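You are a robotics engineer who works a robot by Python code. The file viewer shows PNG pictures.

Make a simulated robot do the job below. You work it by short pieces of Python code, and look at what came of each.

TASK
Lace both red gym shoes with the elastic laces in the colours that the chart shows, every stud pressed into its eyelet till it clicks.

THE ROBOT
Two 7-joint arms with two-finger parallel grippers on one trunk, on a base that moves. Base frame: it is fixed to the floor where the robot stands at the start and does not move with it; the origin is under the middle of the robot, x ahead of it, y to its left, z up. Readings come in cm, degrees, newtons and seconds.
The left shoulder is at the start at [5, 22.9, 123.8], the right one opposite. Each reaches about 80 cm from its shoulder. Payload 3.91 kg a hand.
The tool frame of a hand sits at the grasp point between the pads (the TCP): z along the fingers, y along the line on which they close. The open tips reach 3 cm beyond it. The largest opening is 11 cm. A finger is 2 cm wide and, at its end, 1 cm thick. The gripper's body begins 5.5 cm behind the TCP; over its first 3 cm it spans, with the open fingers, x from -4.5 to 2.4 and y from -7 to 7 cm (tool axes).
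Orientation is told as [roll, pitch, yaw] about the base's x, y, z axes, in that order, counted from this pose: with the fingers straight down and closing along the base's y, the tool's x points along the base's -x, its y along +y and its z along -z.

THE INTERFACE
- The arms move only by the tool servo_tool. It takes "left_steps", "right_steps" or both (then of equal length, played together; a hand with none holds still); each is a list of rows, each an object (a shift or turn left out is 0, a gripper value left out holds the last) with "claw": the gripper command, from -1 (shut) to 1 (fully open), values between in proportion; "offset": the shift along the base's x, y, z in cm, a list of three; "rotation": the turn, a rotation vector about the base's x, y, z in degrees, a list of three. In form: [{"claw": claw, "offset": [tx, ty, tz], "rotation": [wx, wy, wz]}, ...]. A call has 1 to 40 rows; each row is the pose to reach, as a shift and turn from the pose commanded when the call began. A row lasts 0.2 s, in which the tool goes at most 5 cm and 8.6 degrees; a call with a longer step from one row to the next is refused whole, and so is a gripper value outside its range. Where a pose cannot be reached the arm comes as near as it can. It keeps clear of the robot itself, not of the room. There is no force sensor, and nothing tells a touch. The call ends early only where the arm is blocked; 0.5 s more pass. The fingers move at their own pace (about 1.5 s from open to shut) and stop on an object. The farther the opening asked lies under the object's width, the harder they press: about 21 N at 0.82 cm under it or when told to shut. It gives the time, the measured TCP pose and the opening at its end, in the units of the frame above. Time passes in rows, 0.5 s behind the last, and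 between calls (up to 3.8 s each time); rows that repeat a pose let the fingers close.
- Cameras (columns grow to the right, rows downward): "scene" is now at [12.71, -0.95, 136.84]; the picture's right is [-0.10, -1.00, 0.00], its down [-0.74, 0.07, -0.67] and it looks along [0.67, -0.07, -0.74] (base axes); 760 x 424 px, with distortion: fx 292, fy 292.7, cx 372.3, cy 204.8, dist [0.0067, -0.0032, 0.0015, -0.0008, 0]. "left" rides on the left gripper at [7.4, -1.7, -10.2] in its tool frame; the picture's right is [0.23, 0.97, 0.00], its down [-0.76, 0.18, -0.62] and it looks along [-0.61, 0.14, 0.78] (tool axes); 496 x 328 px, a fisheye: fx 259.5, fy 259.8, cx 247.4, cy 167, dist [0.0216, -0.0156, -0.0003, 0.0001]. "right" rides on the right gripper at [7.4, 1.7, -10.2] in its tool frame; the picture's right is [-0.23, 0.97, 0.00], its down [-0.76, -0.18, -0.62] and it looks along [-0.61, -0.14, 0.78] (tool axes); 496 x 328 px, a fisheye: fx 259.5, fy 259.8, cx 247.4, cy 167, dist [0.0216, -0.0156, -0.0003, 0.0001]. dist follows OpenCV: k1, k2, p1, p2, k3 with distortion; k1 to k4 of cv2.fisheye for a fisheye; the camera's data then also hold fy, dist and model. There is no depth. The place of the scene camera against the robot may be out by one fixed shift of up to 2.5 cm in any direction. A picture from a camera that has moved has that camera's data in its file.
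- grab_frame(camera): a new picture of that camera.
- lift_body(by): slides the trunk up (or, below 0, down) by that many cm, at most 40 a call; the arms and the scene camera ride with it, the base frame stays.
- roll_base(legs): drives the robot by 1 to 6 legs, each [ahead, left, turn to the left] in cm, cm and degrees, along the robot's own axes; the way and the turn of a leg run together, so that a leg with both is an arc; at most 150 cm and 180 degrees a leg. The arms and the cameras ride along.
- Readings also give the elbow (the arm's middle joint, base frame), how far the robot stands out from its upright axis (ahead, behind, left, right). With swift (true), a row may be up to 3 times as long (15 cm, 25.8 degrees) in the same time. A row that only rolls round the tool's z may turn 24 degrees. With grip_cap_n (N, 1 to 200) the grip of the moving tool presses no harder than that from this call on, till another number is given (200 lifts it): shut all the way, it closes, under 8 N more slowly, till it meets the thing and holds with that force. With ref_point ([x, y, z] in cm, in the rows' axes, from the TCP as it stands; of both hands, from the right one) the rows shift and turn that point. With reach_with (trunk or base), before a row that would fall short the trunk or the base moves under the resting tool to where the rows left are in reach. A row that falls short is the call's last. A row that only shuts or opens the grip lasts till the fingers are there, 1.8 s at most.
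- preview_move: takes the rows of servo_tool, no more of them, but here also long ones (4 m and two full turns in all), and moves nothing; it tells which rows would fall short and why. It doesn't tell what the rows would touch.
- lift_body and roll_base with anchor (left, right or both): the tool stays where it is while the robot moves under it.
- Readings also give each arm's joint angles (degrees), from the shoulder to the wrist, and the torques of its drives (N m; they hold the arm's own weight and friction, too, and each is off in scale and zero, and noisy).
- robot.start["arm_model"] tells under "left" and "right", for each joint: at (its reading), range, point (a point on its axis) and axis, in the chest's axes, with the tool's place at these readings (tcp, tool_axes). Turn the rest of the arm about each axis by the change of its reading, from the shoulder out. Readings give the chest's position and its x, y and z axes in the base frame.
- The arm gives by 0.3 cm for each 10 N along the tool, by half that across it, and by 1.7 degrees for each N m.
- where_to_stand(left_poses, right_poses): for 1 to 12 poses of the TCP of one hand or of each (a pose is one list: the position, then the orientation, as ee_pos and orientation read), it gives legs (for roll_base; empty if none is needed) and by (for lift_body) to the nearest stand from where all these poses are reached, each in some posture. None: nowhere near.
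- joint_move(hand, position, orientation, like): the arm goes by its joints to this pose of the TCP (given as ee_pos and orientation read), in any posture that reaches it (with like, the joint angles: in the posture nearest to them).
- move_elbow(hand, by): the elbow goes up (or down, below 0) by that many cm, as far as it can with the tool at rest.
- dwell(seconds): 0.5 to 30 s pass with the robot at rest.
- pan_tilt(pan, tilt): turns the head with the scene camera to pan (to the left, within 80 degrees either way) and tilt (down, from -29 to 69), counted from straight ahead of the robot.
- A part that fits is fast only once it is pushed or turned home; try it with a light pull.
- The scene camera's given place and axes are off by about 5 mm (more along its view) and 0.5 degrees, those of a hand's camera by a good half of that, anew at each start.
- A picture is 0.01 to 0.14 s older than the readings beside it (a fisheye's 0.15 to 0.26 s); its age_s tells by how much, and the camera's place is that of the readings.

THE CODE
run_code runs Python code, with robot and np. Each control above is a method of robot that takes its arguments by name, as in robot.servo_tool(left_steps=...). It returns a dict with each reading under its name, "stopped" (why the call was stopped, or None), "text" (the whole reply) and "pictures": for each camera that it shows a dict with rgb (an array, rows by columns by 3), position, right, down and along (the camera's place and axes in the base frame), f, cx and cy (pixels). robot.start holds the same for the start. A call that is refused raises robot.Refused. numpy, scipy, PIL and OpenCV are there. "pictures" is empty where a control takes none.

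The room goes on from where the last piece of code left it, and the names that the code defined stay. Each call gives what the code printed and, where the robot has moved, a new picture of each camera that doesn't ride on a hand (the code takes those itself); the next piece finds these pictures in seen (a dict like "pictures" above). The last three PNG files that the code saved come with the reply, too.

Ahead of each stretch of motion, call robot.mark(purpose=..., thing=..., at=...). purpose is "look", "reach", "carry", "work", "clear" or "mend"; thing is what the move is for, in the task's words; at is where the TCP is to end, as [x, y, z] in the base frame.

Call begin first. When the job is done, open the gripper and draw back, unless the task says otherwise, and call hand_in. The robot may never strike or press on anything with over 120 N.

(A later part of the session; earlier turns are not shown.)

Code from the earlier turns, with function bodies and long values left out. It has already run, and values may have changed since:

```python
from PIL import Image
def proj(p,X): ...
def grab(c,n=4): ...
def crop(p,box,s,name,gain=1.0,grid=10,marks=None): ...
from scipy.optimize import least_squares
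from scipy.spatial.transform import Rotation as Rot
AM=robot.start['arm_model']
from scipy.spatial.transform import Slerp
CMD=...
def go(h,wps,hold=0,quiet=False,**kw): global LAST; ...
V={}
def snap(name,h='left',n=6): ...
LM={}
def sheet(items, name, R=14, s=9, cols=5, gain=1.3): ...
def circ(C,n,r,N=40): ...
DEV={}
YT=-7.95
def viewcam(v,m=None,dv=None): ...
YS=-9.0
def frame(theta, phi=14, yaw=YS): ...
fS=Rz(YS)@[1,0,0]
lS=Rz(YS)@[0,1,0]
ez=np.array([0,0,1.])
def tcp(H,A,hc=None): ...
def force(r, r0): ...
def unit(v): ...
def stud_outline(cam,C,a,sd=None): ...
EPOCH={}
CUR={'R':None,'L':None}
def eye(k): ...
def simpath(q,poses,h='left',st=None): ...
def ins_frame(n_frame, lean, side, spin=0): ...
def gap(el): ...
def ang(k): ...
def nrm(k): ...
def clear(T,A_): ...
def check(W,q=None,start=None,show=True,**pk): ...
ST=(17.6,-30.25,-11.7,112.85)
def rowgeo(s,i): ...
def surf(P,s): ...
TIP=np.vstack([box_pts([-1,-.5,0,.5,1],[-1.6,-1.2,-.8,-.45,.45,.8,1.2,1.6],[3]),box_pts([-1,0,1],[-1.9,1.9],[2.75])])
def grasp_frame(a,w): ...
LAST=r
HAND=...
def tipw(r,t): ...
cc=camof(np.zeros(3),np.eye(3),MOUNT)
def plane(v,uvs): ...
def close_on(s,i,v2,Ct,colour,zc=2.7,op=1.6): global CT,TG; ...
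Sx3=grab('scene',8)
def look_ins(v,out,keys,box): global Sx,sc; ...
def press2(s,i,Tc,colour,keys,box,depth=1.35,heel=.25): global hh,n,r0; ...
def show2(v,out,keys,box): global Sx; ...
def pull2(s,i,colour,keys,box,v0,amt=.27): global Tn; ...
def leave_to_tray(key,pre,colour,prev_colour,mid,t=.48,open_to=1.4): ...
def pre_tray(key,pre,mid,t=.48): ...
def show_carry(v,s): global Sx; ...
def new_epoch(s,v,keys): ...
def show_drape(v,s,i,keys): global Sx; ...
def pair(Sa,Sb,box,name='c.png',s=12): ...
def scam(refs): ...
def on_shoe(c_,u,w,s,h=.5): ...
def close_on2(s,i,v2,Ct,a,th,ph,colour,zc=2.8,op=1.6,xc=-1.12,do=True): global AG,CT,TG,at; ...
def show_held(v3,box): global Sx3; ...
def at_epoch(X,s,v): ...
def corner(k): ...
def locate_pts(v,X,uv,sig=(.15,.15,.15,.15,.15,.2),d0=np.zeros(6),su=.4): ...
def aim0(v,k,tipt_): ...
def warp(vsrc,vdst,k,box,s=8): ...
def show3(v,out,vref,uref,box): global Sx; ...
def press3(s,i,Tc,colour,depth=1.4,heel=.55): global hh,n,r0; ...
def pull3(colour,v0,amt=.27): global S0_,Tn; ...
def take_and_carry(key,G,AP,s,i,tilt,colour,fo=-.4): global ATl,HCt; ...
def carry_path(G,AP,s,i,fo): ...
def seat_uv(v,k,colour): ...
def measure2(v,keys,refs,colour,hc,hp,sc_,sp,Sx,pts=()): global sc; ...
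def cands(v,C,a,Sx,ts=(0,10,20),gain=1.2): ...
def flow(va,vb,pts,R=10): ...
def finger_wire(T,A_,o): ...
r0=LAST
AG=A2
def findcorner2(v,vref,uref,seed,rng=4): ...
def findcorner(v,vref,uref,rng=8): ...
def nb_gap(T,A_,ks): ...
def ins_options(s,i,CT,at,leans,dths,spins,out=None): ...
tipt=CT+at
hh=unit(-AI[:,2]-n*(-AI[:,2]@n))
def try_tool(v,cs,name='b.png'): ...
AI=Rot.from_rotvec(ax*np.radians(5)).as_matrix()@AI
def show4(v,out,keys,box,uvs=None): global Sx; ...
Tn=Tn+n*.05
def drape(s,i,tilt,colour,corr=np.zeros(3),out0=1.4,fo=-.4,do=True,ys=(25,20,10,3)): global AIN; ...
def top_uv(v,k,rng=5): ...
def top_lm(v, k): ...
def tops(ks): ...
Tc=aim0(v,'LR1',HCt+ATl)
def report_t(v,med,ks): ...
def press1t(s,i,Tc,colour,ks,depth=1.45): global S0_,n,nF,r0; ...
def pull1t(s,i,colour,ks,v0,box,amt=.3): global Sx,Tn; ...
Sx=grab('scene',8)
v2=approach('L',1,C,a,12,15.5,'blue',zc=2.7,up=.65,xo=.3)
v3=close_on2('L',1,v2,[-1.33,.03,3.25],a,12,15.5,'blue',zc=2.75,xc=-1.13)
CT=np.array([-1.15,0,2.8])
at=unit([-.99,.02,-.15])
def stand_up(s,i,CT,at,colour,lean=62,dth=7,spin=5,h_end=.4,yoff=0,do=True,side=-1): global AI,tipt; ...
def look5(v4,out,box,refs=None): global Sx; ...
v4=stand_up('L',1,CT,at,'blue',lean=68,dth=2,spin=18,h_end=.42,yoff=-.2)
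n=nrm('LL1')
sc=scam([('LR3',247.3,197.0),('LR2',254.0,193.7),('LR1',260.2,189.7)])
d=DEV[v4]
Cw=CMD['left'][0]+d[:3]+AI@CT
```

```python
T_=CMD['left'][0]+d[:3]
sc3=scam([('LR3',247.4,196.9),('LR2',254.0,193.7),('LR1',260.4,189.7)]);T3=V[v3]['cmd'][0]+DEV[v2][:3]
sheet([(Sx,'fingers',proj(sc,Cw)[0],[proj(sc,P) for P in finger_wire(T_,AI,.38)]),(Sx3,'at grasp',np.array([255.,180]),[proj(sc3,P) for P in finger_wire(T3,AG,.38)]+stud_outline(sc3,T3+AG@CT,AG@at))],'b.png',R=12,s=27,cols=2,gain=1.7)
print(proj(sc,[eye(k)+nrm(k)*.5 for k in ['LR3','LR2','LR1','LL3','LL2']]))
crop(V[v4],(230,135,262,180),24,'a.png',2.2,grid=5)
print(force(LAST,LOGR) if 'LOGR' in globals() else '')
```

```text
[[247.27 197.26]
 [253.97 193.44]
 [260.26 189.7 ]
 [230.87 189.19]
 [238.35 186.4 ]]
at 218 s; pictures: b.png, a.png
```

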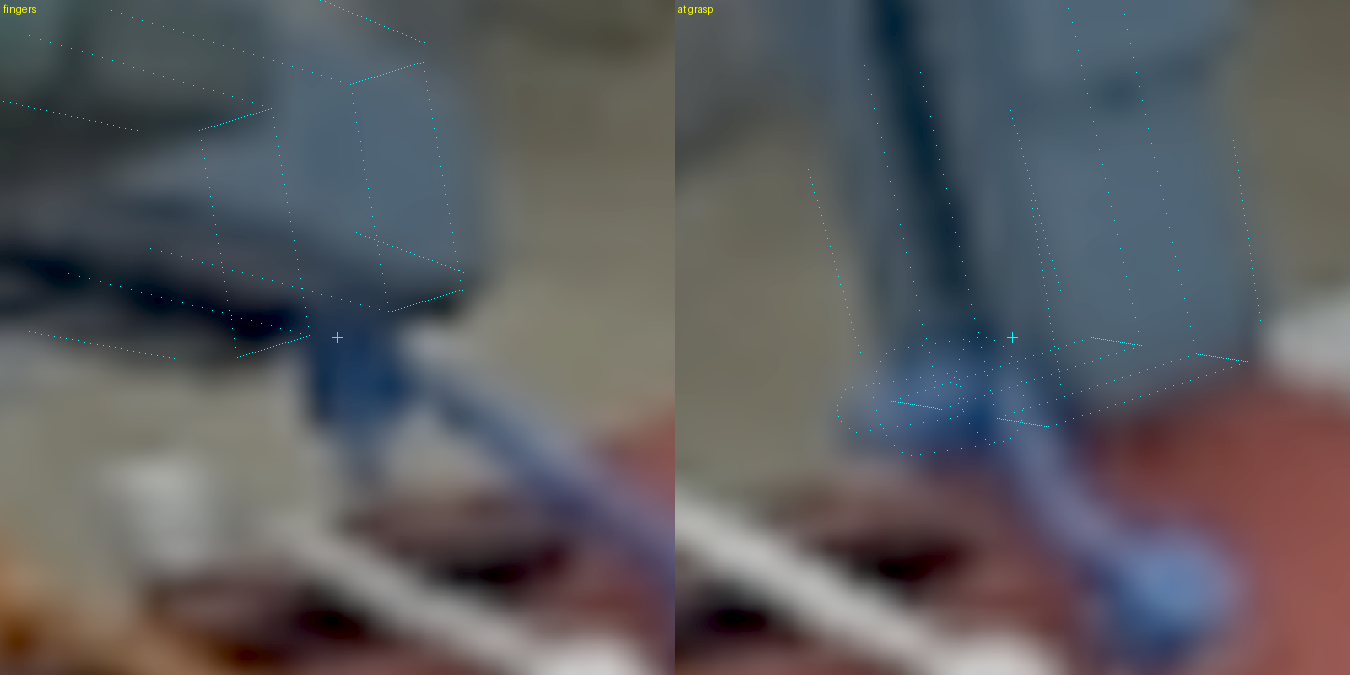

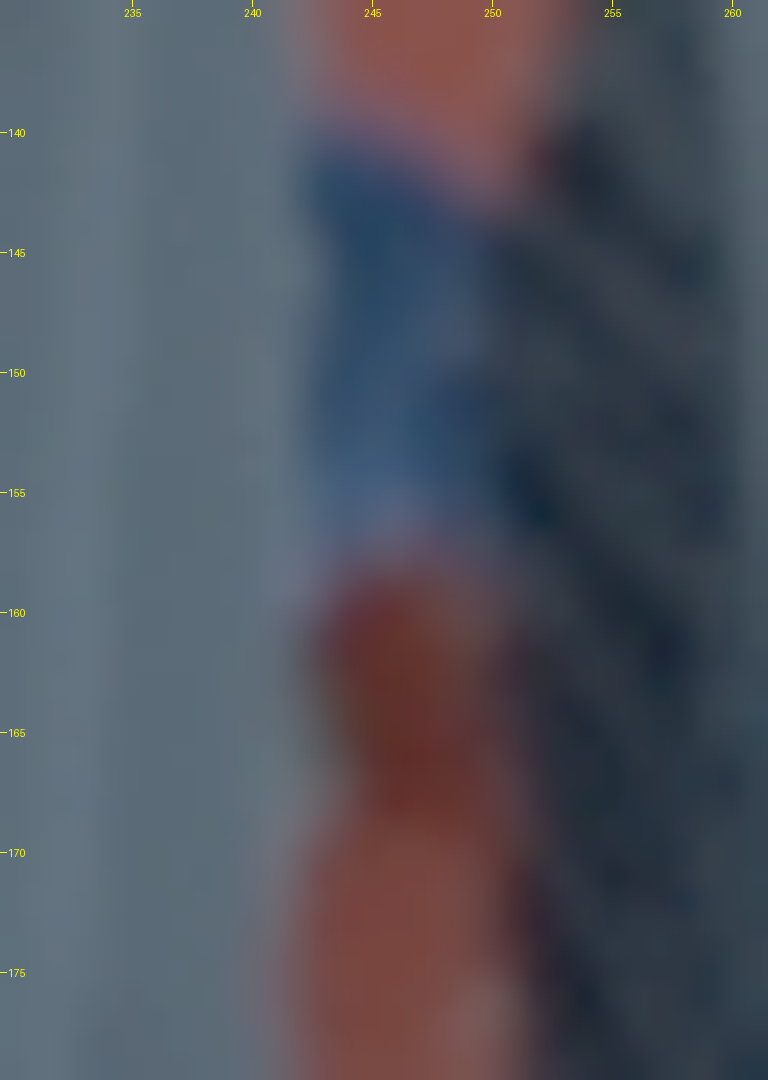

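```python
def joint_aim(v,out,ring_uv_,sc,ball_sc,fing_pt,fing_sc,CT,at):
    T0,A_=V[v]['cmd'];rd=unit(CT-cc['position']);e=np.array(V[v]['ee'][0])-T0
    def f(x):
        C_=CT+rd*x[3];T=T0+x[:3]
        return np.r_[(proj(viewcam(v,dv=np.r_[x[:3],0,0,0]),eye(out))[0]-ring_uv_)/.7,(proj(sc,T+A_@(C_+at*.81))[0]+x[4:6]-ball_sc)/.35,(proj(sc,T+A_@np.array(fing_pt))[0]+x[4:6]-fing_sc)/.4,(x[:3]-e*.5)/.14,x[3]/.15,x[4:6]/.3]
    r_=least_squares(f,np.zeros(6));DEV[v]=np.r_[r_.x[:3],0,0,0];print(r_.x,r_.fun.round(1));return CT+rd*r_.x[3]
fp=[-1,1.0,3];ball=proj(sc,Cw+AI@at*.81)[0]+[.7,1.2];fsc=proj(sc,T_+AI@np.array(fp))[0]+[.7,.6]
CT2=joint_aim(v4,'LL1',np.array([238.4,165.5]),sc,ball,fp,fsc,CT,at);print(CT2)
aim0(v4,'LL1',CT2+at*.81-AI.T@n*.19)
```

```text
[ 0.01 -0.16 -0.05  0.09  0.08  0.13] [ 0.2  0.   0.2 -0.7 -0.6  0.2  0.1 -1.3 -0.5  0.6  0.3  0.4]
[-1.2   0.01  2.87]
LL1 eyelet in tool [-2.44  0.1   2.76] tip above 0.22 sideways [-0.05  0.06 -0.14]
at 218 s; pictures: none, as the robot has not moved
```

```python
CT=CT2;tipt=CT+at
def set_tip(s,i,v,colour,depth=.42):
    global n,r0,hh,Tc
    med,out,sg,rid=rowgeo(s,i);n=nrm(out);r0=LAST;hh=unit(-AI[:,2]-n*(-AI[:,2]@n))
    Tc=aim0(v,out,CT+at*.81-AI.T@n*.19)
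    robot.mark(purpose='work',thing=colour+' lace, second stud',at=(Tc-n*depth).tolist())
    return go('left',[(Tc+n*.08,AI,None),(Tc-n*depth+hh*.04,AI,None)],hold=2)
def show5(v,out,box):
    global Sx
    r=LAST;snap(v);EPOCH[v]=dict(CUR)
    e=np.array(r['left_ee_pos'])-CMD['left'][0];F=CMD['left'][1]@force(r,r0);dd=tipw(LAST,CT)-tipw(r0,CT)
    print('F axial %.1f heelward %.1f'%(F@-n,F@hh),'open',r['left_opening'],'travel %.2f heelward %.2f'%(dd@n,dd@hh))
    Sx=grab('scene',6);crop(Sx,box,22,'c.png',1.5,grid=5)
    crop(V[v],(222,120,272,180),15,'a.png',2.0,grid=5)
r=set_tip('L',1,v4,'blue');show5('pLL1a','LL1',(226,168,268,200))
```

```text
LL1 eyelet in tool [-2.44  0.1   2.76] tip above 0.22 sideways [-0.05  0.06 -0.14]
t 218.9 rows 4 stop None pos [72.08, 13.84, 90.44] err [0.21 0.34 0.34] [-0.03 -0.56 -0.13] open 0.76 q [62.2, 98.6, -82.8, 106.4, -122.4, 27.2, 66.2] chest z 112.5
F axial 5.2 heelward 2.9 open 0.76 travel -0.17 heelward 0.03
at 219 s; pictures: scene, c.png, a.png
```

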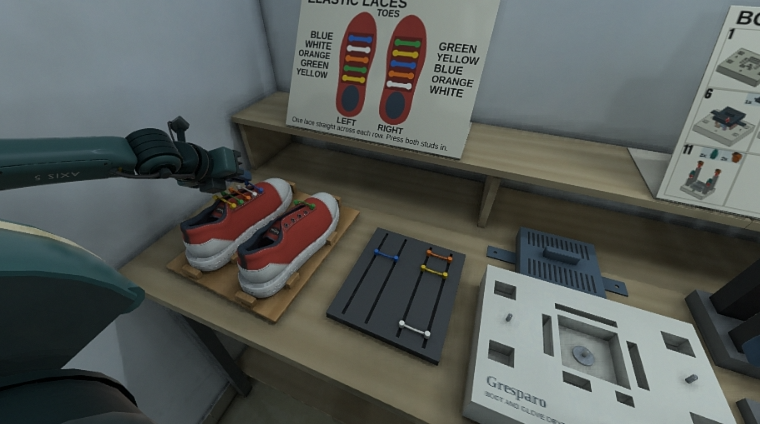

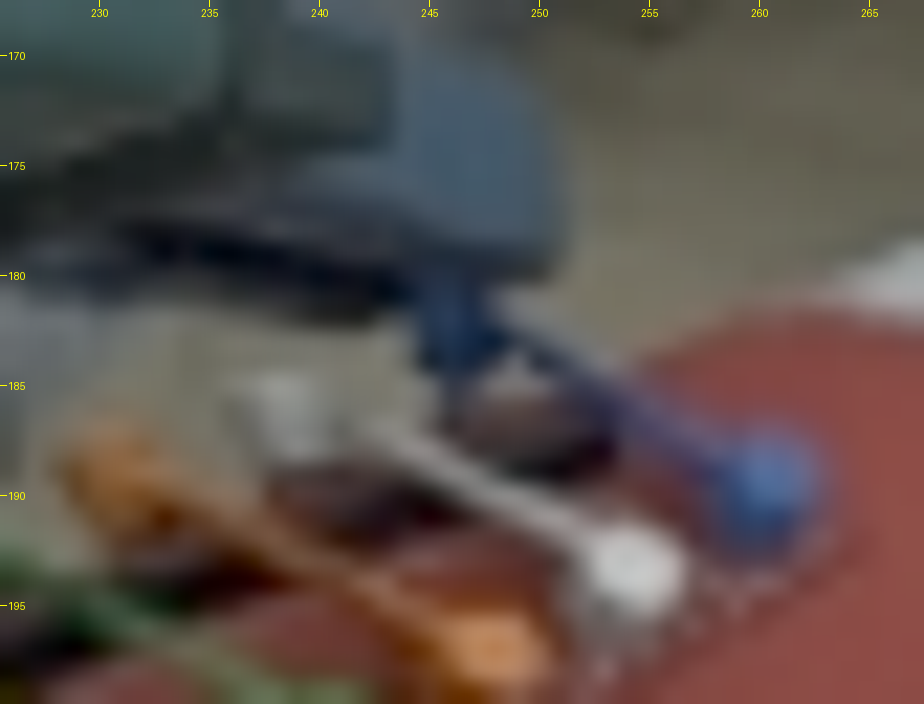

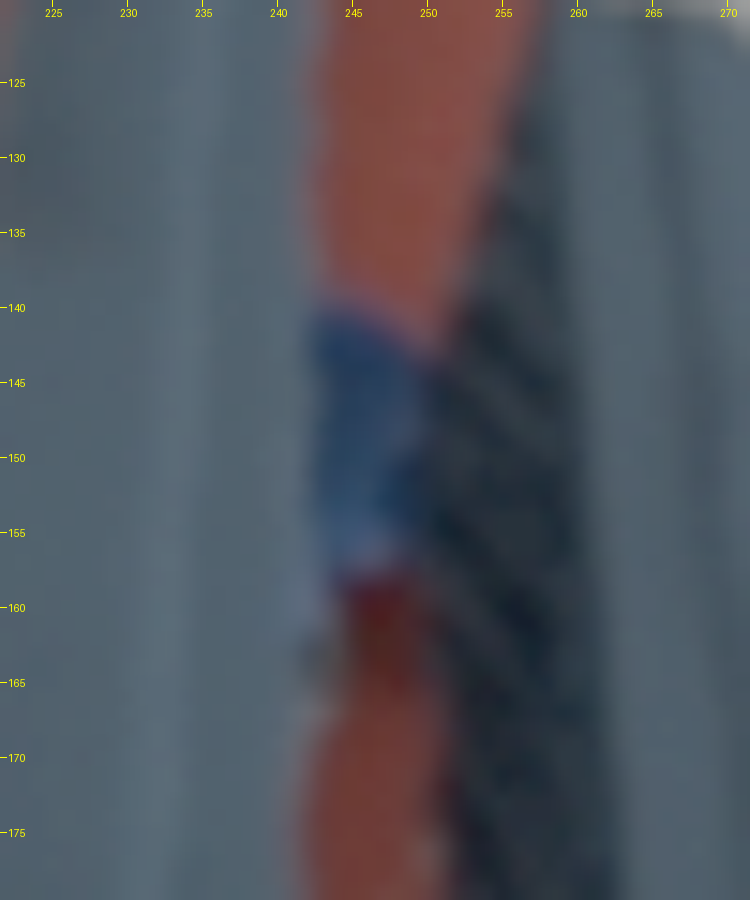

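```python
yy=np.cross(n,hh);yy*=np.sign(yy@AI[:,1]);Tc=Tc-yy*.08
r=go('left',[(Tc-n*.42+hh*.18,AI,None)],hold=0,quiet=True)
r=go('left',[(Tc-n*.42+hh*.3,AI,None),(Tc-n*.4+hh*.5,AI,None)],hold=3,grip_cap_n=10);show5('pLL1b','LL1',(226,168,268,200))
```

```text
t 220.5 rows 5 stop None pos [71.55, 13.82, 90.57] err [0.11 0.31 0.3 ] [-0.03 -0.68  0.1 ] open 0.77 q [62.2, 99.5, -82.9, 107.4, -122.7, 26.9, 66.8] chest z 112.5
F axial 5.3 heelward 3.3 open 0.77 travel -0.22 heelward 0.56
at 221 s; pictures: scene, c.png, a.png
```

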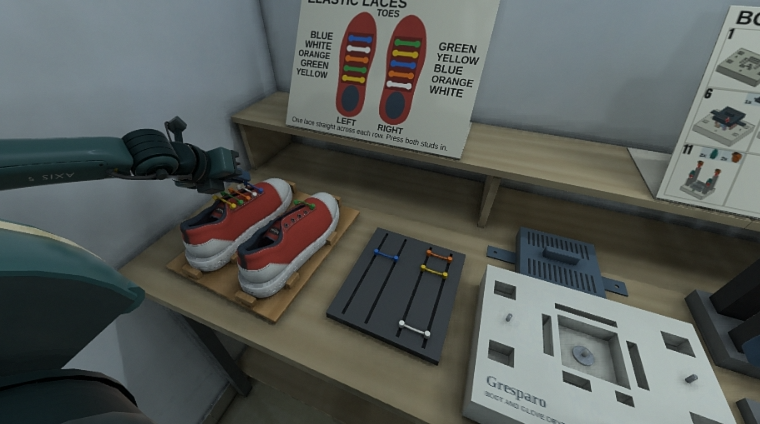

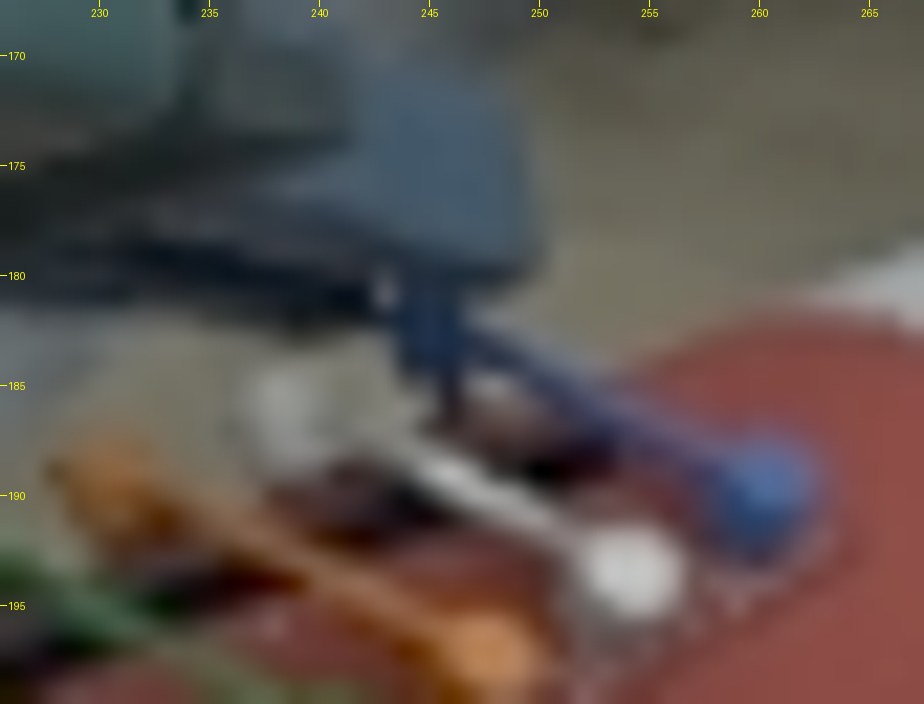

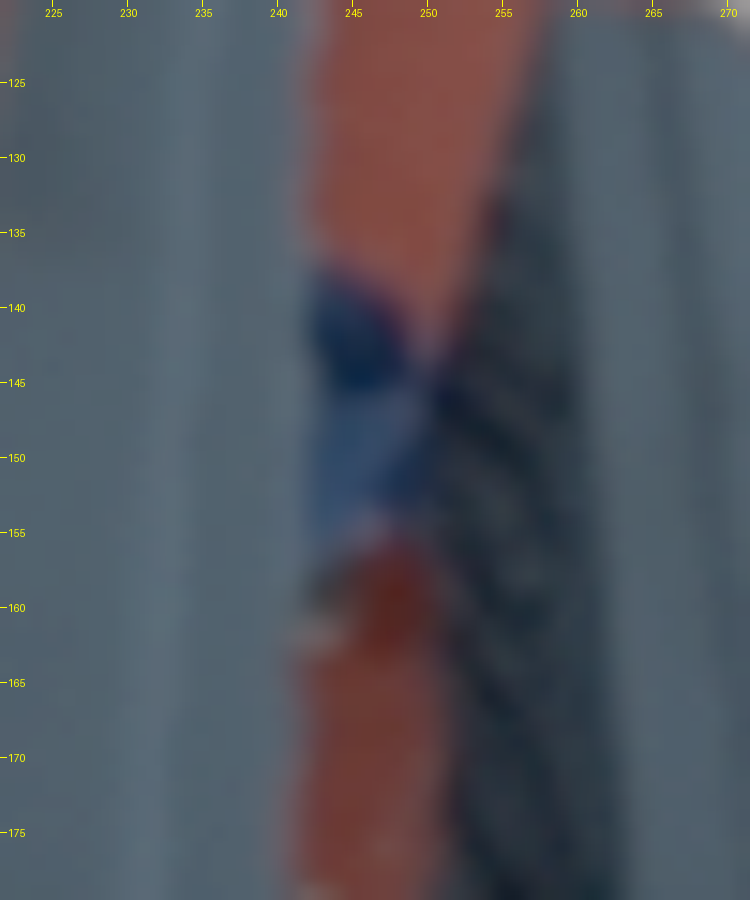

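```python
F=AI@force(LAST,r0);print('side force',F@yy,'side travel',(tipw(LAST,CT)-tipw(r0,CT))@yy)
Tc=Tc-yy*.04
r=go('left',[(Tc-n*.25+hh*.5,AI,None),(Tc-n*.08+hh*.53,AI,None),(Tc-n*.3+hh*.54,AI,None),(Tc-n*.6+hh*.55,AI,None)],hold=3,grip_cap_n=200);show5('pLL1c','LL1',(226,168,268,200))
F=AI@force(LAST,r0);print('side force',F@yy)
```

```text
side force 1.016837712185793 side travel -0.1696157472089811
t 222.0 rows 7 stop None pos [71.46, 13.74, 90.41] err [0.14 0.29 0.3 ] [-0.1  -0.85  0.17] open 0.75 q [62.2, 99.7, -83.1, 107.8, -123.9, 26.7, 68.0] chest z 112.5
F axial 7.6 heelward 4.4 open 0.75 travel -0.42 heelward 0.58
side force 1.4523981772303554
at 222 s; pictures: scene, c.png, a.png
```

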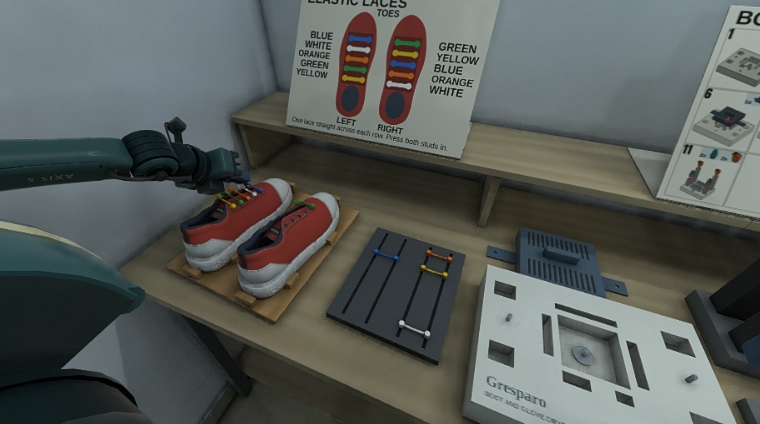

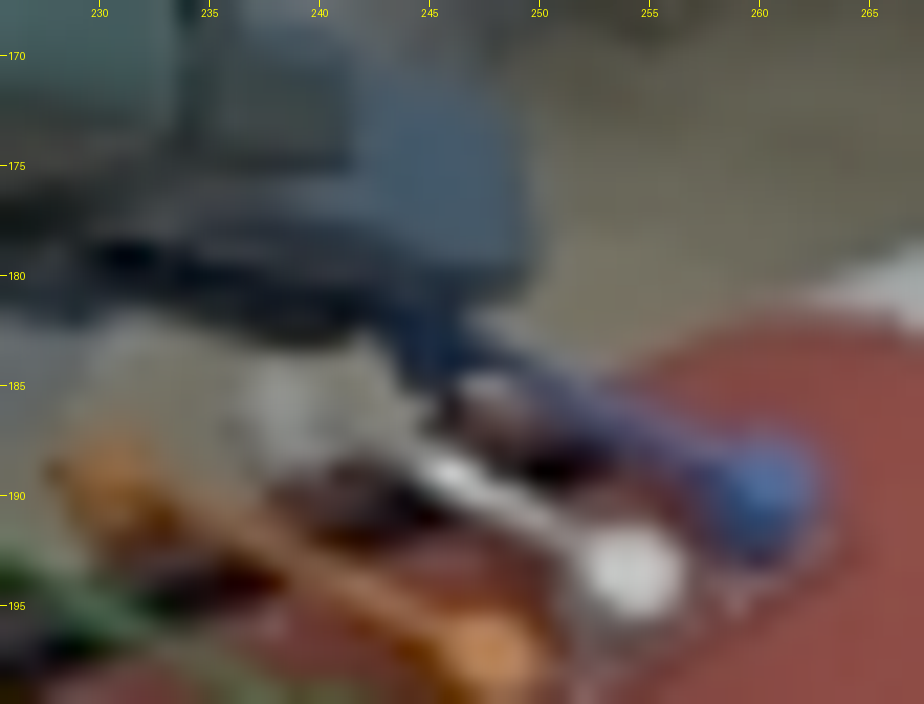

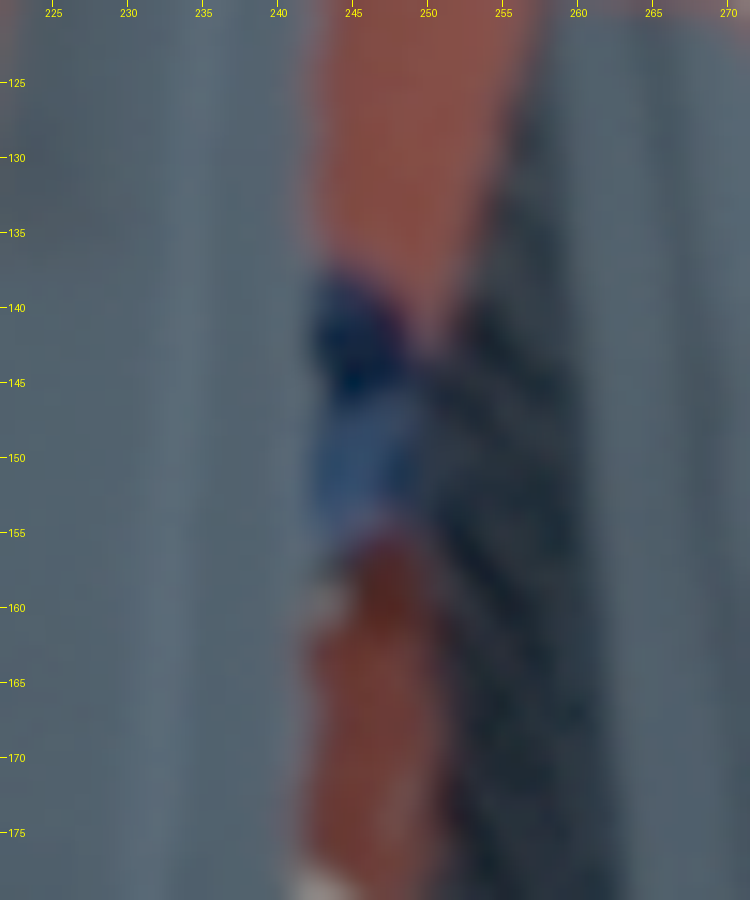

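```python
robot.mark(purpose='work',thing='blue lace, second stud',at=(Tc-n*1.35+hh*.64).tolist())
r=go('left',[(Tc-n*1.0+hh*.6,AI,None),(Tc-n*1.35+hh*.64,AI,None)],hold=2);show5('pLL1d','LL1',(226,168,268,200))
```

```text
t 222.9 rows 4 stop None pos [71.28, 13.37, 90.19] err [0.28 0.25 0.68] [ 0.17 -1.39  0.4 ] open 0.75 q [62.2, 99.7, -84.1, 108.6, -127.8, 26.3, 71.7] chest z 112.51
F axial 15.0 heelward 3.1 open 0.75 travel -0.79 heelward 0.68
at 223 s; pictures: scene, c.png, a.png
```

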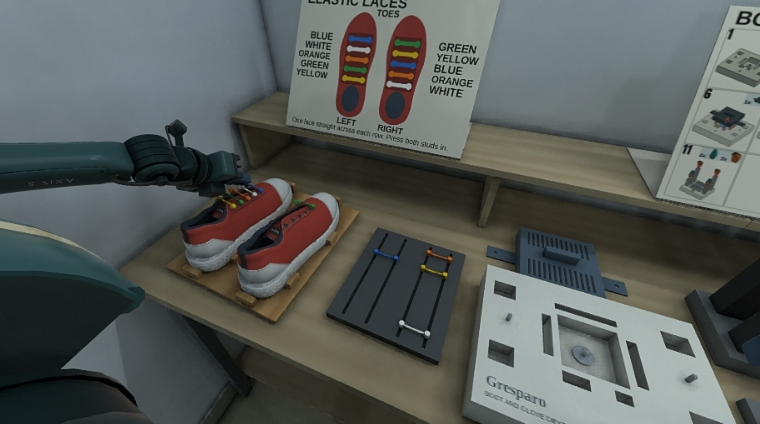

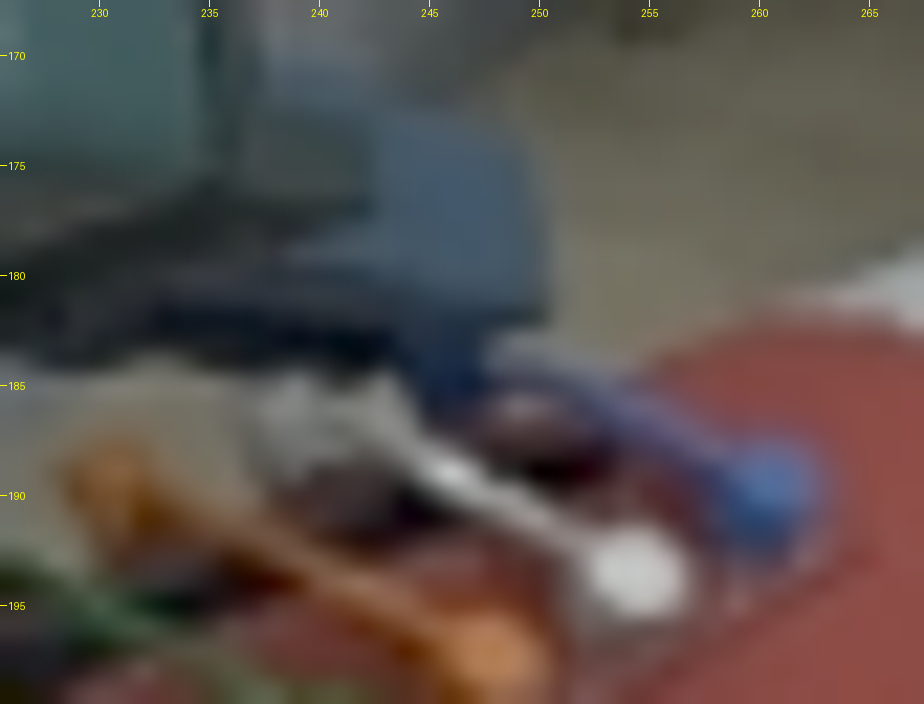

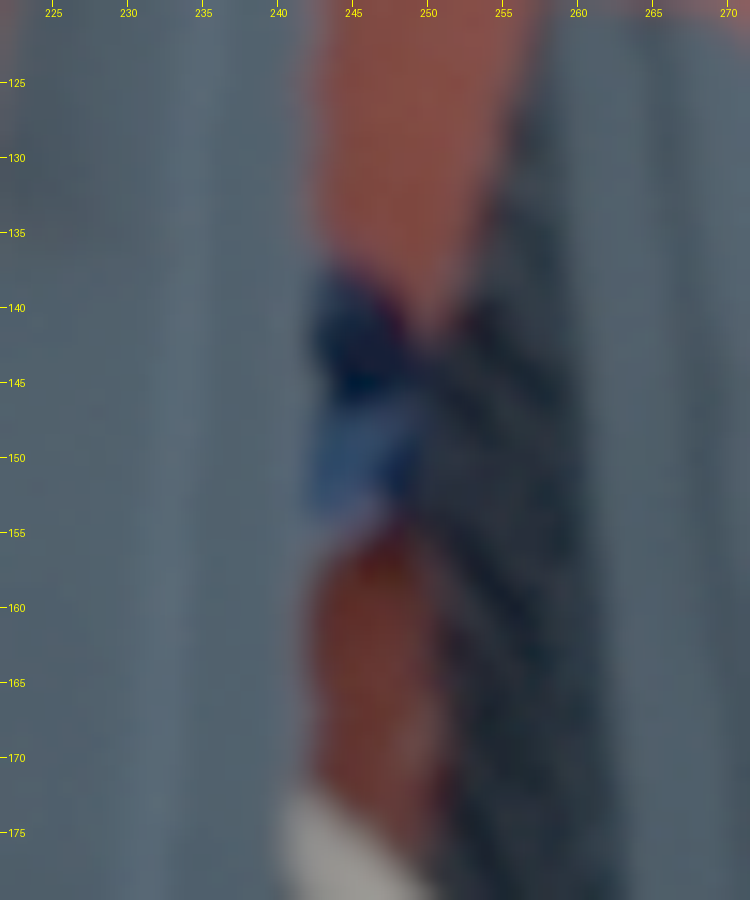

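```python
def pair_hand(va,vb,box=(215,95,295,185)):
    a_=crop(V[va],box,8,'a.png',1.6);b_=crop(V[vb],box,8,'a.png',1.6);im=Image.new('RGB',(a_.width*2,a_.height));im.paste(a_,(0,0));im.paste(b_,(a_.width,0));im.save('a.png')
S1_=Sx;r=pull3('blue','iL1',amt=.27);show5('uLL1','LL1',(226,168,268,200));pair(S1_,Sx,(226,168,268,200),s=16);pair_hand('pLL1d','uLL1')
```

```text
t 223.9 rows 4 stop None pos [71.39, 13.54, 90.3] err [-0.08  0.05 -0.13] [-0.29  0.11 -0.  ] open 0.75 q [61.8, 99.5, -82.7, 107.8, -122.5, 27.5, 66.9] chest z 112.49
F axial -0.5 heelward -1.3 open 0.75 travel -0.65 heelward 0.67
at 224 s; pictures: scene, c.png, a.png
```

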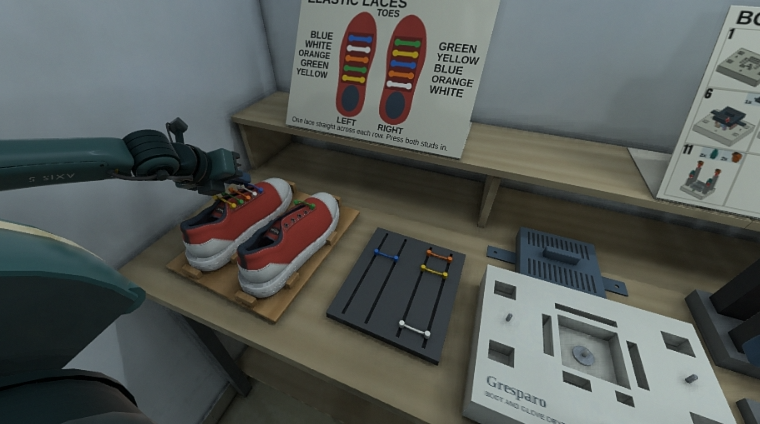

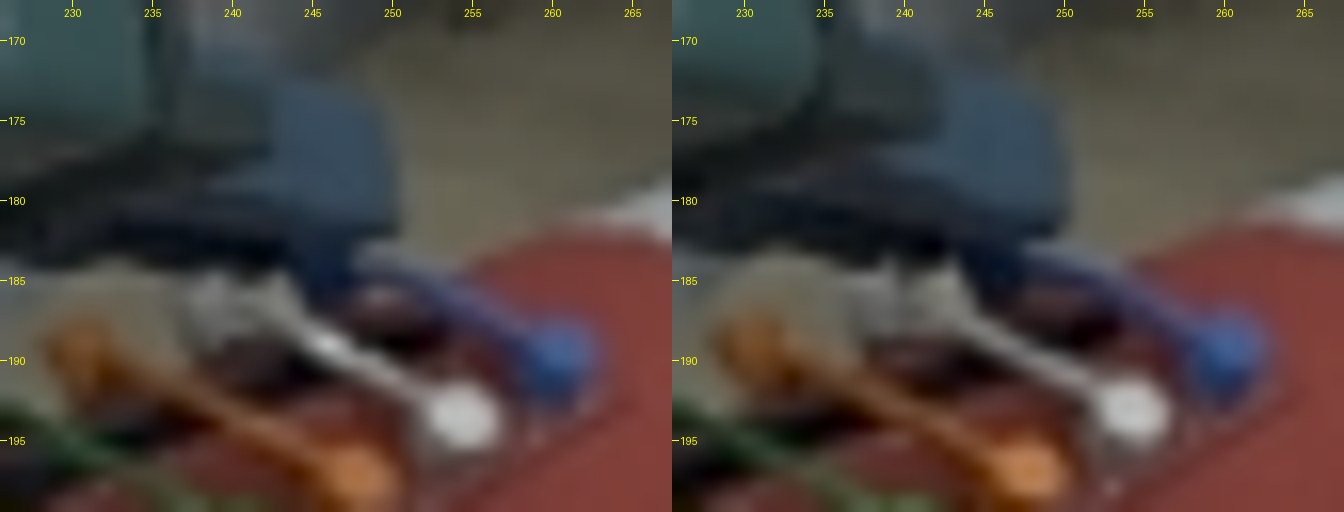

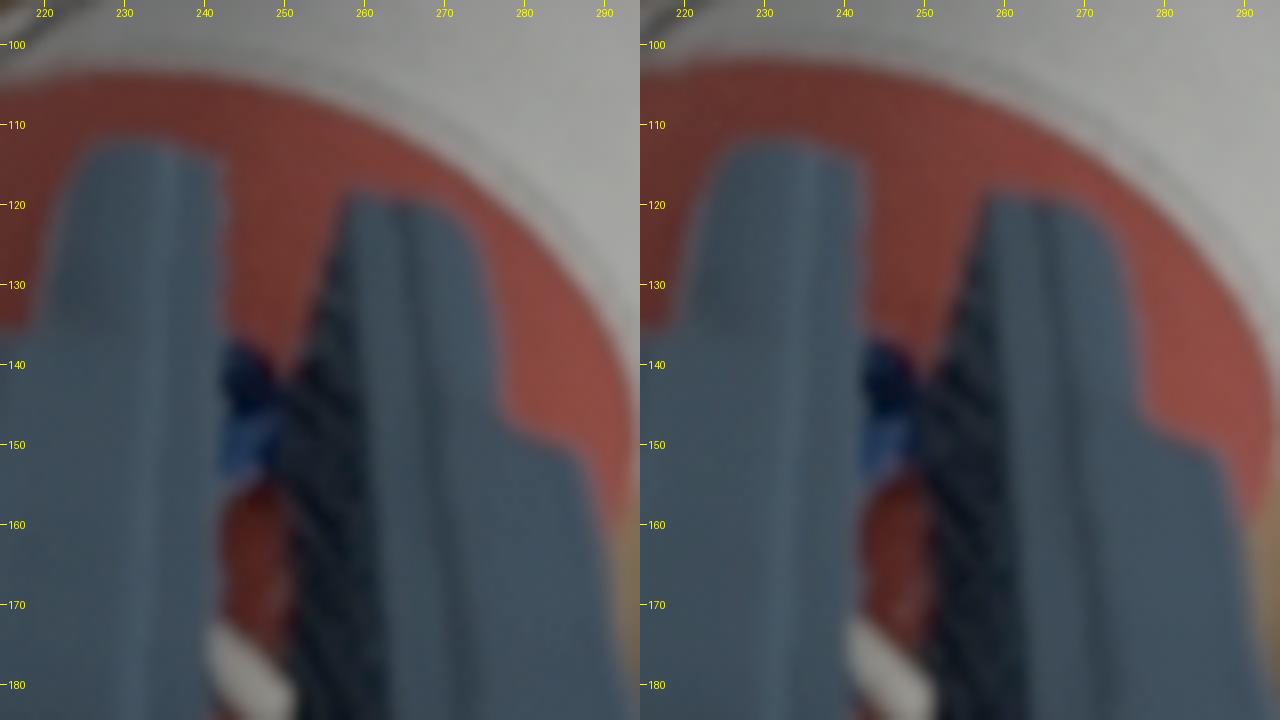

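```python
r=go('left',[(Tn+n*.5,AI,None)],hold=2);show5('uLL1b','LL1',(226,168,268,200));pair(S1_,Sx,(226,168,268,200),s=16);pair_hand('pLL1d','uLL1b')
```

```text
t 224.6 rows 3 stop None pos [71.42, 13.69, 90.55] err [-0.12  0.1  -0.08] [-0.41  0.15  0.03] open 0.75 q [61.9, 99.6, -82.2, 107.6, -121.4, 27.7, 65.8] chest z 112.49
F axial -1.9 heelward 0.9 open 0.75 travel -0.37 heelward 0.72
at 225 s; pictures: scene, c.png, a.png
```

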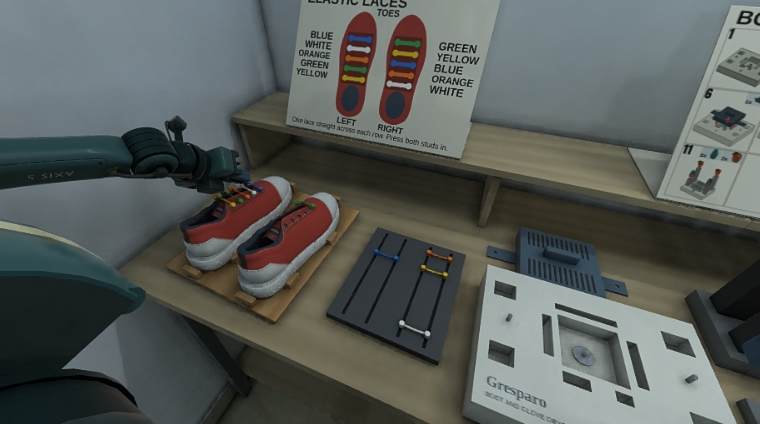

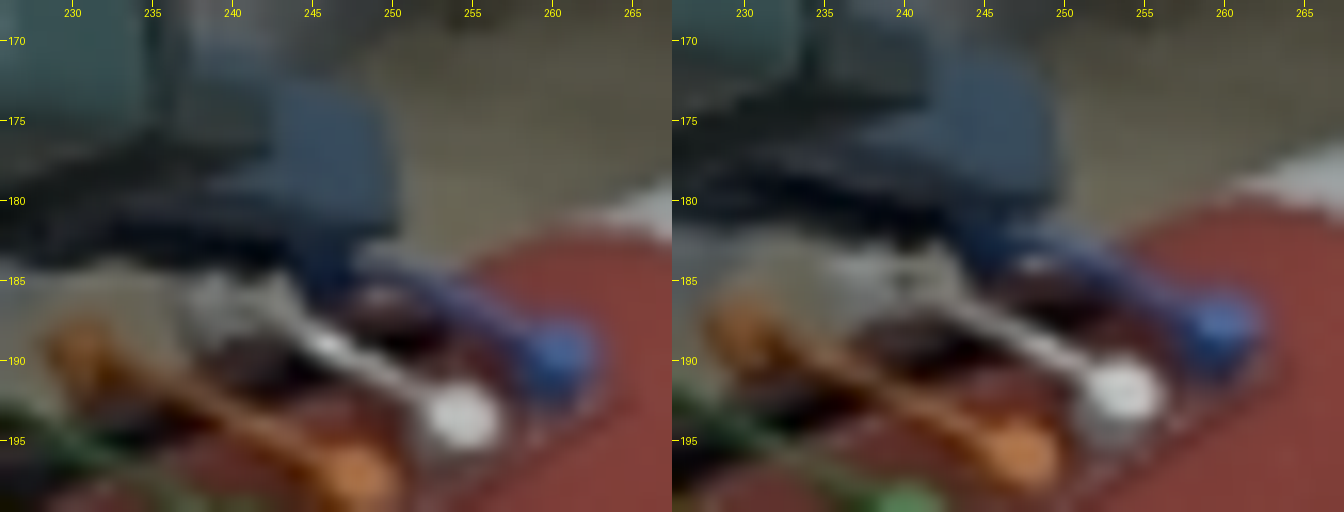

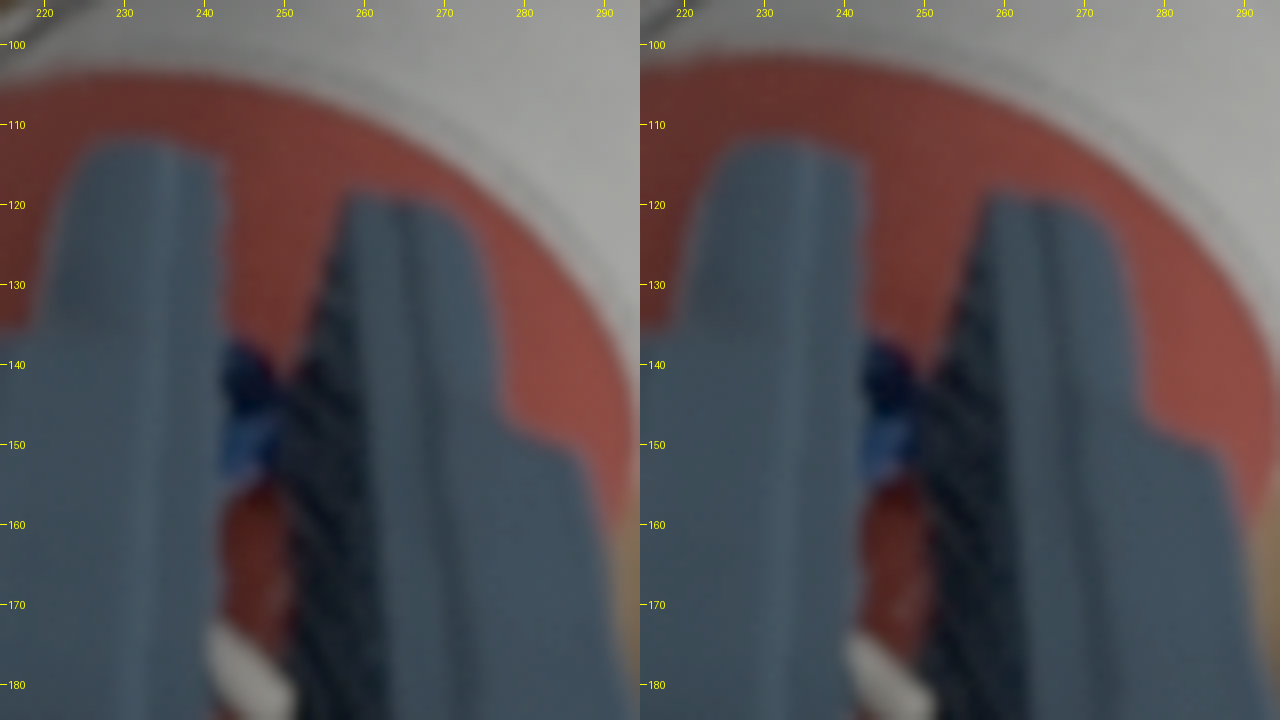

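```python
print(ST,{k:v for k,v in LAST.items() if k not in('pictures','text')})
print([ (j['range']) for j in robot.start['arm_model']['left']['joints']] if 'joints' in robot.start['arm_model']['left'] else robot.start['arm_model']['left'])
print({k:(eye(k).round(2).tolist(),ang(k)) for k in LM if k[0]=='R'})
```

```text
(17.6, -30.25, -11.7, 112.85) {'stopped': None, 'time': 224.6, 'left_ee_pos': [71.42, 13.69, 90.55], 'left_orientation': [25.0, 40.5, -146.3], 'left_opening': 0.75, 'left_joint angles': [61.9, 99.6, -82.2, 107.6, -121.4, 27.7, 65.8], 'left_joint torques': [6.19, 6.62, 8.13, -0.1, -0.61, -1.07, 0.06], 'left_elbow': [30.69, 22.19, 114.03], 'right_ee_pos': [49.98, -65.72, 101.28], 'right_orientation': [0.0, 0.0, -11.7], 'right_opening': 11.0, 'right_joint angles': [-28.5, 130.6, 28.3, 117.3, -60.5, 69.2, -138.2], 'right_joint torques': [7.01, 5.88, 6.64, -2.66, 0.02, 0.0, -0.08], 'right_elbow': [24.24, -78.39, 130.1], "left joints allow a turn about the tool's z of": [300.0, -110.0], 'trunk travel left (down, up)': [-34.6, 15.7], 'robot x, y, heading': [17.97, -30.41, -11.7], 'stands out': [47.2, 29.5, 60.4, 53.3], 'chest position': [17.56, -30.2, 112.49], 'chest axes': [[0.9793, -0.2024, -0.0002], [0.2024, 0.9793, -0.0003], [0.0002, 0.0002, 1.0]], 'head pan, tilt': [28.0, 40.1]}
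{'at': [150.99, 8.67, -133.02, 112.63, -32.16, 56.67, -119.76], 'range': [[-66.0, 170.0], [-23.0, 147.0], [-147.0, 147.0], [2.0, 144.0], [-164.0, 164.0], [-115.0, 115.0], [-172.0, 172.0]], 'point': [[5.0, 16.46, 0.0], [5.0, 22.9, 0.0], [9.46, 24.3, 8.04], [21.16, 26.13, 26.33], [26.54, 18.89, 22.48], [35.01, 4.09, 11.28], [35.02, 4.09, 5.78]], 'axis': [[0.0, -1.0, 0.0], [-0.8746, 0.0, 0.4849], [-0.4794, -0.1507, -0.8646], [0.5896, 0.6744, -0.4445], [-0.4156, 0.7251, 0.5491], [0.8678, 0.497, 0.0005], [-0.0007, 0.0001, 1.0]], 'slides': [False, False, False, False, False, False, False], 'tcp': [35.03, 4.09, -7.72], 'tool_axes': [[-1.0, -0.0007, -0.0007], [-0.0007, 1.0, -0.0001], [0.0007, -0.0001, -1.0]]}
{'RR1': ([69.94, -4.34, 86.99], (-28, 16)), 'RL1': ([70.58, -0.69, 86.77], (38, 14)), 'RR2': ([68.08, -4.03, 87.52], (-33, 15)), 'RL2': ([68.7, -0.34, 87.13], (47, 12)), 'RR3': ([66.21, -3.72, 88.07], (-38, 15)), 'RL3': ([66.85, -0.11, 87.57], (53, 12)), 'RR4': ([64.34, -3.42, 88.57], (-40, 12)), 'RL4': ([65.0, 0.26, 87.96], (57, 12)), 'RR5': ([62.44, -3.11, 88.86], (-43, 5)), 'RL5': ([63.13, 0.58, 88.32], (59, 12))}
at 225 s; pictures: none, as the robot has not moved
```

```python
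print(HAND[(HAND[:,0]<-2.5)|(HAND[:,0]>2.5)].round(1).tolist())
LACE={5:'B5L',4:'B1L',3:'A2L',2:'B2L'}
def row_poses(i):
    med,out,sg,rid=rowgeo('R',i);ph=ang(med)[1];HC_=np.array([0,0,2.88])
    AP_=frame(-10,0,YT);G_=LM[LACE[i]]-[0,0,.52]-AP_@[0,0,3]
    A1=frame(25,ph,YS+25);A2=frame(42,ph);a_=unit(-fS-lS*.3+ez*.3);A3=grasp_frame(a_,-frame(-14,16)[:,2])
    A4=ins_frame(frame(ang(out)[0]+2,ang(out)[1]),66,-1,-14)
    g_=rid+fS*1.3-lS*1.1
    return [(G_+ez*7,AP_),(G_,AP_),(G_+ez*7,AP_),(tcp(rid-lS*1.4+ez*5,A1,HC_),A1),(eye(med)-A2@[0,0,3.35],A2),(g_-A3@[-1.1,0,5.5],A3),(g_-A3@[-1.1,0,2.8],A3),(eye(out)+nrm(out)*.47-A4@[-1.1,0,2.85],A4),(eye(out)+nrm(out)*2.5-A4@[-1.1,0,2.85],A4)]
def dens(ps,step=14):
    o=[]
    for (p,A_),(q,B_) in zip(ps[:-1],ps[1:]):
        m=int(np.ceil(max(np.linalg.norm(q-p)/8,np.degrees(Rot.from_matrix(B_@A_.T).magnitude())/step,1)));sl=Slerp([0,1],Rot.from_matrix([A_,B_]))
        o+=[(p+(q-p)*t,sl(t).as_matrix()) for t in np.arange(1,m+1)/m]
    return o
lo_,hi_=np.array(AM['left']['range']).T
def try_stand(st,q0,rows=(5,4,3,2),show=False):
    ps=[row_poses(rows[0])[0]]*3+[p for i in rows for p in row_poses(i)]
    P=dens(ps);o=simpath(q0,P,st=st)[3:];Q=np.array([x[0] for x in o]);mg=np.minimum(Q-lo_,hi_-Q).min(0)
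    return dict(err=round(float(max(x[3] for x in o)),2),margin=mg.round(0).tolist(),elbow=round(float(min(gap(x[1]) for x in o)),1),q6min=round(float(np.abs(Q[:,5]).min())),ez=round(float(min(x[1][2] for x in o))))
for p in row_poses(5)+row_poses(2): print({k:round(float(v_),1) for k,v_ in clear(*p).items()})
import time;t0=time.time()
print(try_stand(ST,[92,32,-110,110,-93,62,-9]),time.time()-t0)
```

```text
[[-4.5, -3.0, -5.5], [-4.5, -3.0, -8.5], [-4.5, -3.0, -12.0], [-4.5, -1.5, -5.5], [-4.5, -1.5, -8.5], [-4.5, -1.5, -12.0], [-4.5, 0.0, -5.5], [-4.5, 0.0, -8.5], [-4.5, 0.0, -12.0], [-4.5, 1.5, -5.5], [-4.5, 1.5, -8.5], [-4.5, 1.5, -12.0], [-4.5, 3.0, -5.5], [-4.5, 3.0, -8.5], [-4.5, 3.0, -12.0], [5.5, -3.7, -9.5], [5.5, -3.7, -13.5], [9.5, -3.7, -9.5], [9.5, -3.7, -13.5], [5.5, 0.3, -9.5], [5.5, 0.3, -13.5], [9.5, 0.3, -9.5], [9.5, 0.3, -13.5], [-2.8, -2.8, -21.8], [-3.4, -3.4, -19.0], [-2.8, -2.8, -16.2], [2.8, -2.8, -21.8], [3.4, -3.4, -19.0], [2.8, -2.8, -16.2], [-3.4, 0.0, -22.4], [-4.8, 0.0, -19.0], [-3.4, 0.0, -15.6], [3.4, 0.0, -22.4], [4.8, 0.0, -19.0], [3.4, 0.0, -15.6], [-2.8, 2.8, -21.8], [-3.4, 3.4, -19.0], [-2.8, 2.8, -16.2], [2.8, 2.8, -21.8], [3.4, 3.4, -19.0], [2.8, 2.8, -16.2], [-2.6, -2.6, -17.1], [-3.2, -3.2, -14.5], [-2.6, -2.6, -11.9], [2.6, -2.6, -17.1], [3.2, -3.2, -14.5], [2.6, -2.6, -11.9], [-3.2, 0.0, -17.7], [-4.5, 0.0, -14.5], [-3.2, 0.0, -11.3], [3.2, 0.0, -17.7], [4.5, 0.0, -14.5], [3.2, 0.0, -11.3], [-2.6, 2.6, -17.1], [-3.2, 3.2, -14.5], [-2.6, 2.6, -11.9], [2.6, 2.6, -17.1], [3.2, 3.2, -14.5], [2.6, 2.6, -11.9]]
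{'wall': 54.5, 'shoe': 16.4, 'shelf': 26.1, 'box': 9.0}
{'wall': 54.5, 'shoe': 9.4, 'shelf': 26.1, 'box': 4.5}
{'wall': 54.5, 'shoe': 16.4, 'shelf': 26.1, 'box': 9.0}
{'wall': 17.5, 'shoe': 12.1, 'shelf': 20.3, 'box': 9.0}
{'wall': 9.3, 'shoe': 2.7, 'shelf': 17.7, 'box': 9.0}
{'wall': 27.4, 'shoe': 11.3, 'shelf': 11.5, 'box': 9.0}
{'wall': 26.7, 'shoe': 8.3, 'shelf': 12.2, 'box': 9.0}
{'wall': 27.7, 'shoe': 0.7, 'shelf': 31.3, 'box': 9.0}
{'wall': 29.1, 'shoe': 2.7, 'shelf': 31.3, 'box': 9.0}
{'wall': 54.7, 'shoe': 16.4, 'shelf': 13.5, 'box': 9.0}
{'wall': 54.7, 'shoe': 9.4, 'shelf': 13.5, 'box': 4.5}
{'wall': 54.7, 'shoe': 16.4, 'shelf': 13.5, 'box': 9.0}
{'wall': 17.8, 'shoe': 11.3, 'shelf': 14.6, 'box': 9.0}
{'wall': 9.5, 'shoe': 2.8, 'shelf': 12.0, 'box': 9.0}
{'wall': 27.7, 'shoe': 11.5, 'shelf': 5.8, 'box': 9.0}
{'wall': 27.0, 'shoe': 8.5, 'shelf': 6.5, 'box': 9.0}
{'wall': 26.7, 'shoe': 1.3, 'shelf': 23.6, 'box': 9.0}
{'wall': 27.8, 'shoe': 3.4, 'shelf': 23.2, 'box': 9.0}
{'err': 58.07, 'margin': [2.0, 2.0, 2.0, 2.0, 2.0, 2.0, 2.0], 'elbow': 4.6, 'q6min': 41, 'ez': 87} 3.1717748641967773
at 225 s; pictures: none, as the robot has not moved
```

```python
t0=time.time();res=[]
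for x in (5,10):
    for y in (-22,-30,-38):
        for z in (112.8,119):
            r_=try_stand((x,y,-11.7,z),[92,32,-110,110,-93,62,-9],rows=(5,2));res.append(((x,y,z),r_));print(x,y,z,r_)
print(time.time()-t0)
```

```text
5 -22 112.8 {'err': 75.95, 'margin': [6.0, 2.0, 2.0, 3.0, 2.0, 18.0, 2.0], 'elbow': 5.1, 'q6min': 36, 'ez': 110}
5 -22 119 {'err': 60.68, 'margin': [53.0, 7.0, 2.0, 7.0, 8.0, 24.0, 77.0], 'elbow': 5.3, 'q6min': 38, 'ez': 113}
5 -30 112.8 {'err': 105.32, 'margin': [4.0, 2.0, 2.0, 19.0, 2.0, 14.0, 2.0], 'elbow': 6.7, 'q6min': 41, 'ez': 110}
5 -30 119 {'err': 47.51, 'margin': [2.0, 2.0, 2.0, 4.0, 2.0, 2.0, 14.0], 'elbow': 11.5, 'q6min': 1, 'ez': 91}
5 -38 112.8 {'err': 18.51, 'margin': [44.0, 38.0, 2.0, 6.0, 2.0, 4.0, 55.0], 'elbow': 14.0, 'q6min': 37, 'ez': 102}
5 -38 119 {'err': 65.71, 'margin': [2.0, 2.0, 2.0, 2.0, 2.0, 2.0, 2.0], 'elbow': 13.9, 'q6min': 31, 'ez': 111}
10 -22 112.8 {'err': 70.89, 'margin': [2.0, 2.0, 2.0, 2.0, 2.0, 2.0, 2.0], 'elbow': -1.6, 'q6min': 7, 'ez': 87}
10 -22 119 {'err': 10.02, 'margin': [2.0, 7.0, 2.0, 15.0, 2.0, 27.0, 71.0], 'elbow': 2.0, 'q6min': 33, 'ez': 115}
10 -30 112.8 {'err': 23.5, 'margin': [2.0, 2.0, 2.0, 6.0, 2.0, 2.0, 62.0], 'elbow': 5.5, 'q6min': 15, 'ez': 102}
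10 -30 119 {'err': 50.91, 'margin': [2.0, 2.0, 2.0, 2.0, 21.0, 17.0, 2.0], 'elbow': 8.3, 'q6min': 6, 'ez': 96}
10 -38 112.8 {'err': 80.21, 'margin': [2.0, 2.0, 2.0, 2.0, 14.0, 2.0, 2.0], 'elbow': 13.4, 'q6min': 52, 'ez': 88}
10 -38 119 {'err': 69.62, 'margin': [2.0, 2.0, 2.0, 7.0, 2.0, 9.0, 10.0], 'elbow': 13.5, 'q6min': 35, 'ez': 94}
21.839386224746704
at 225 s; pictures: none, as the robot has not moved
```

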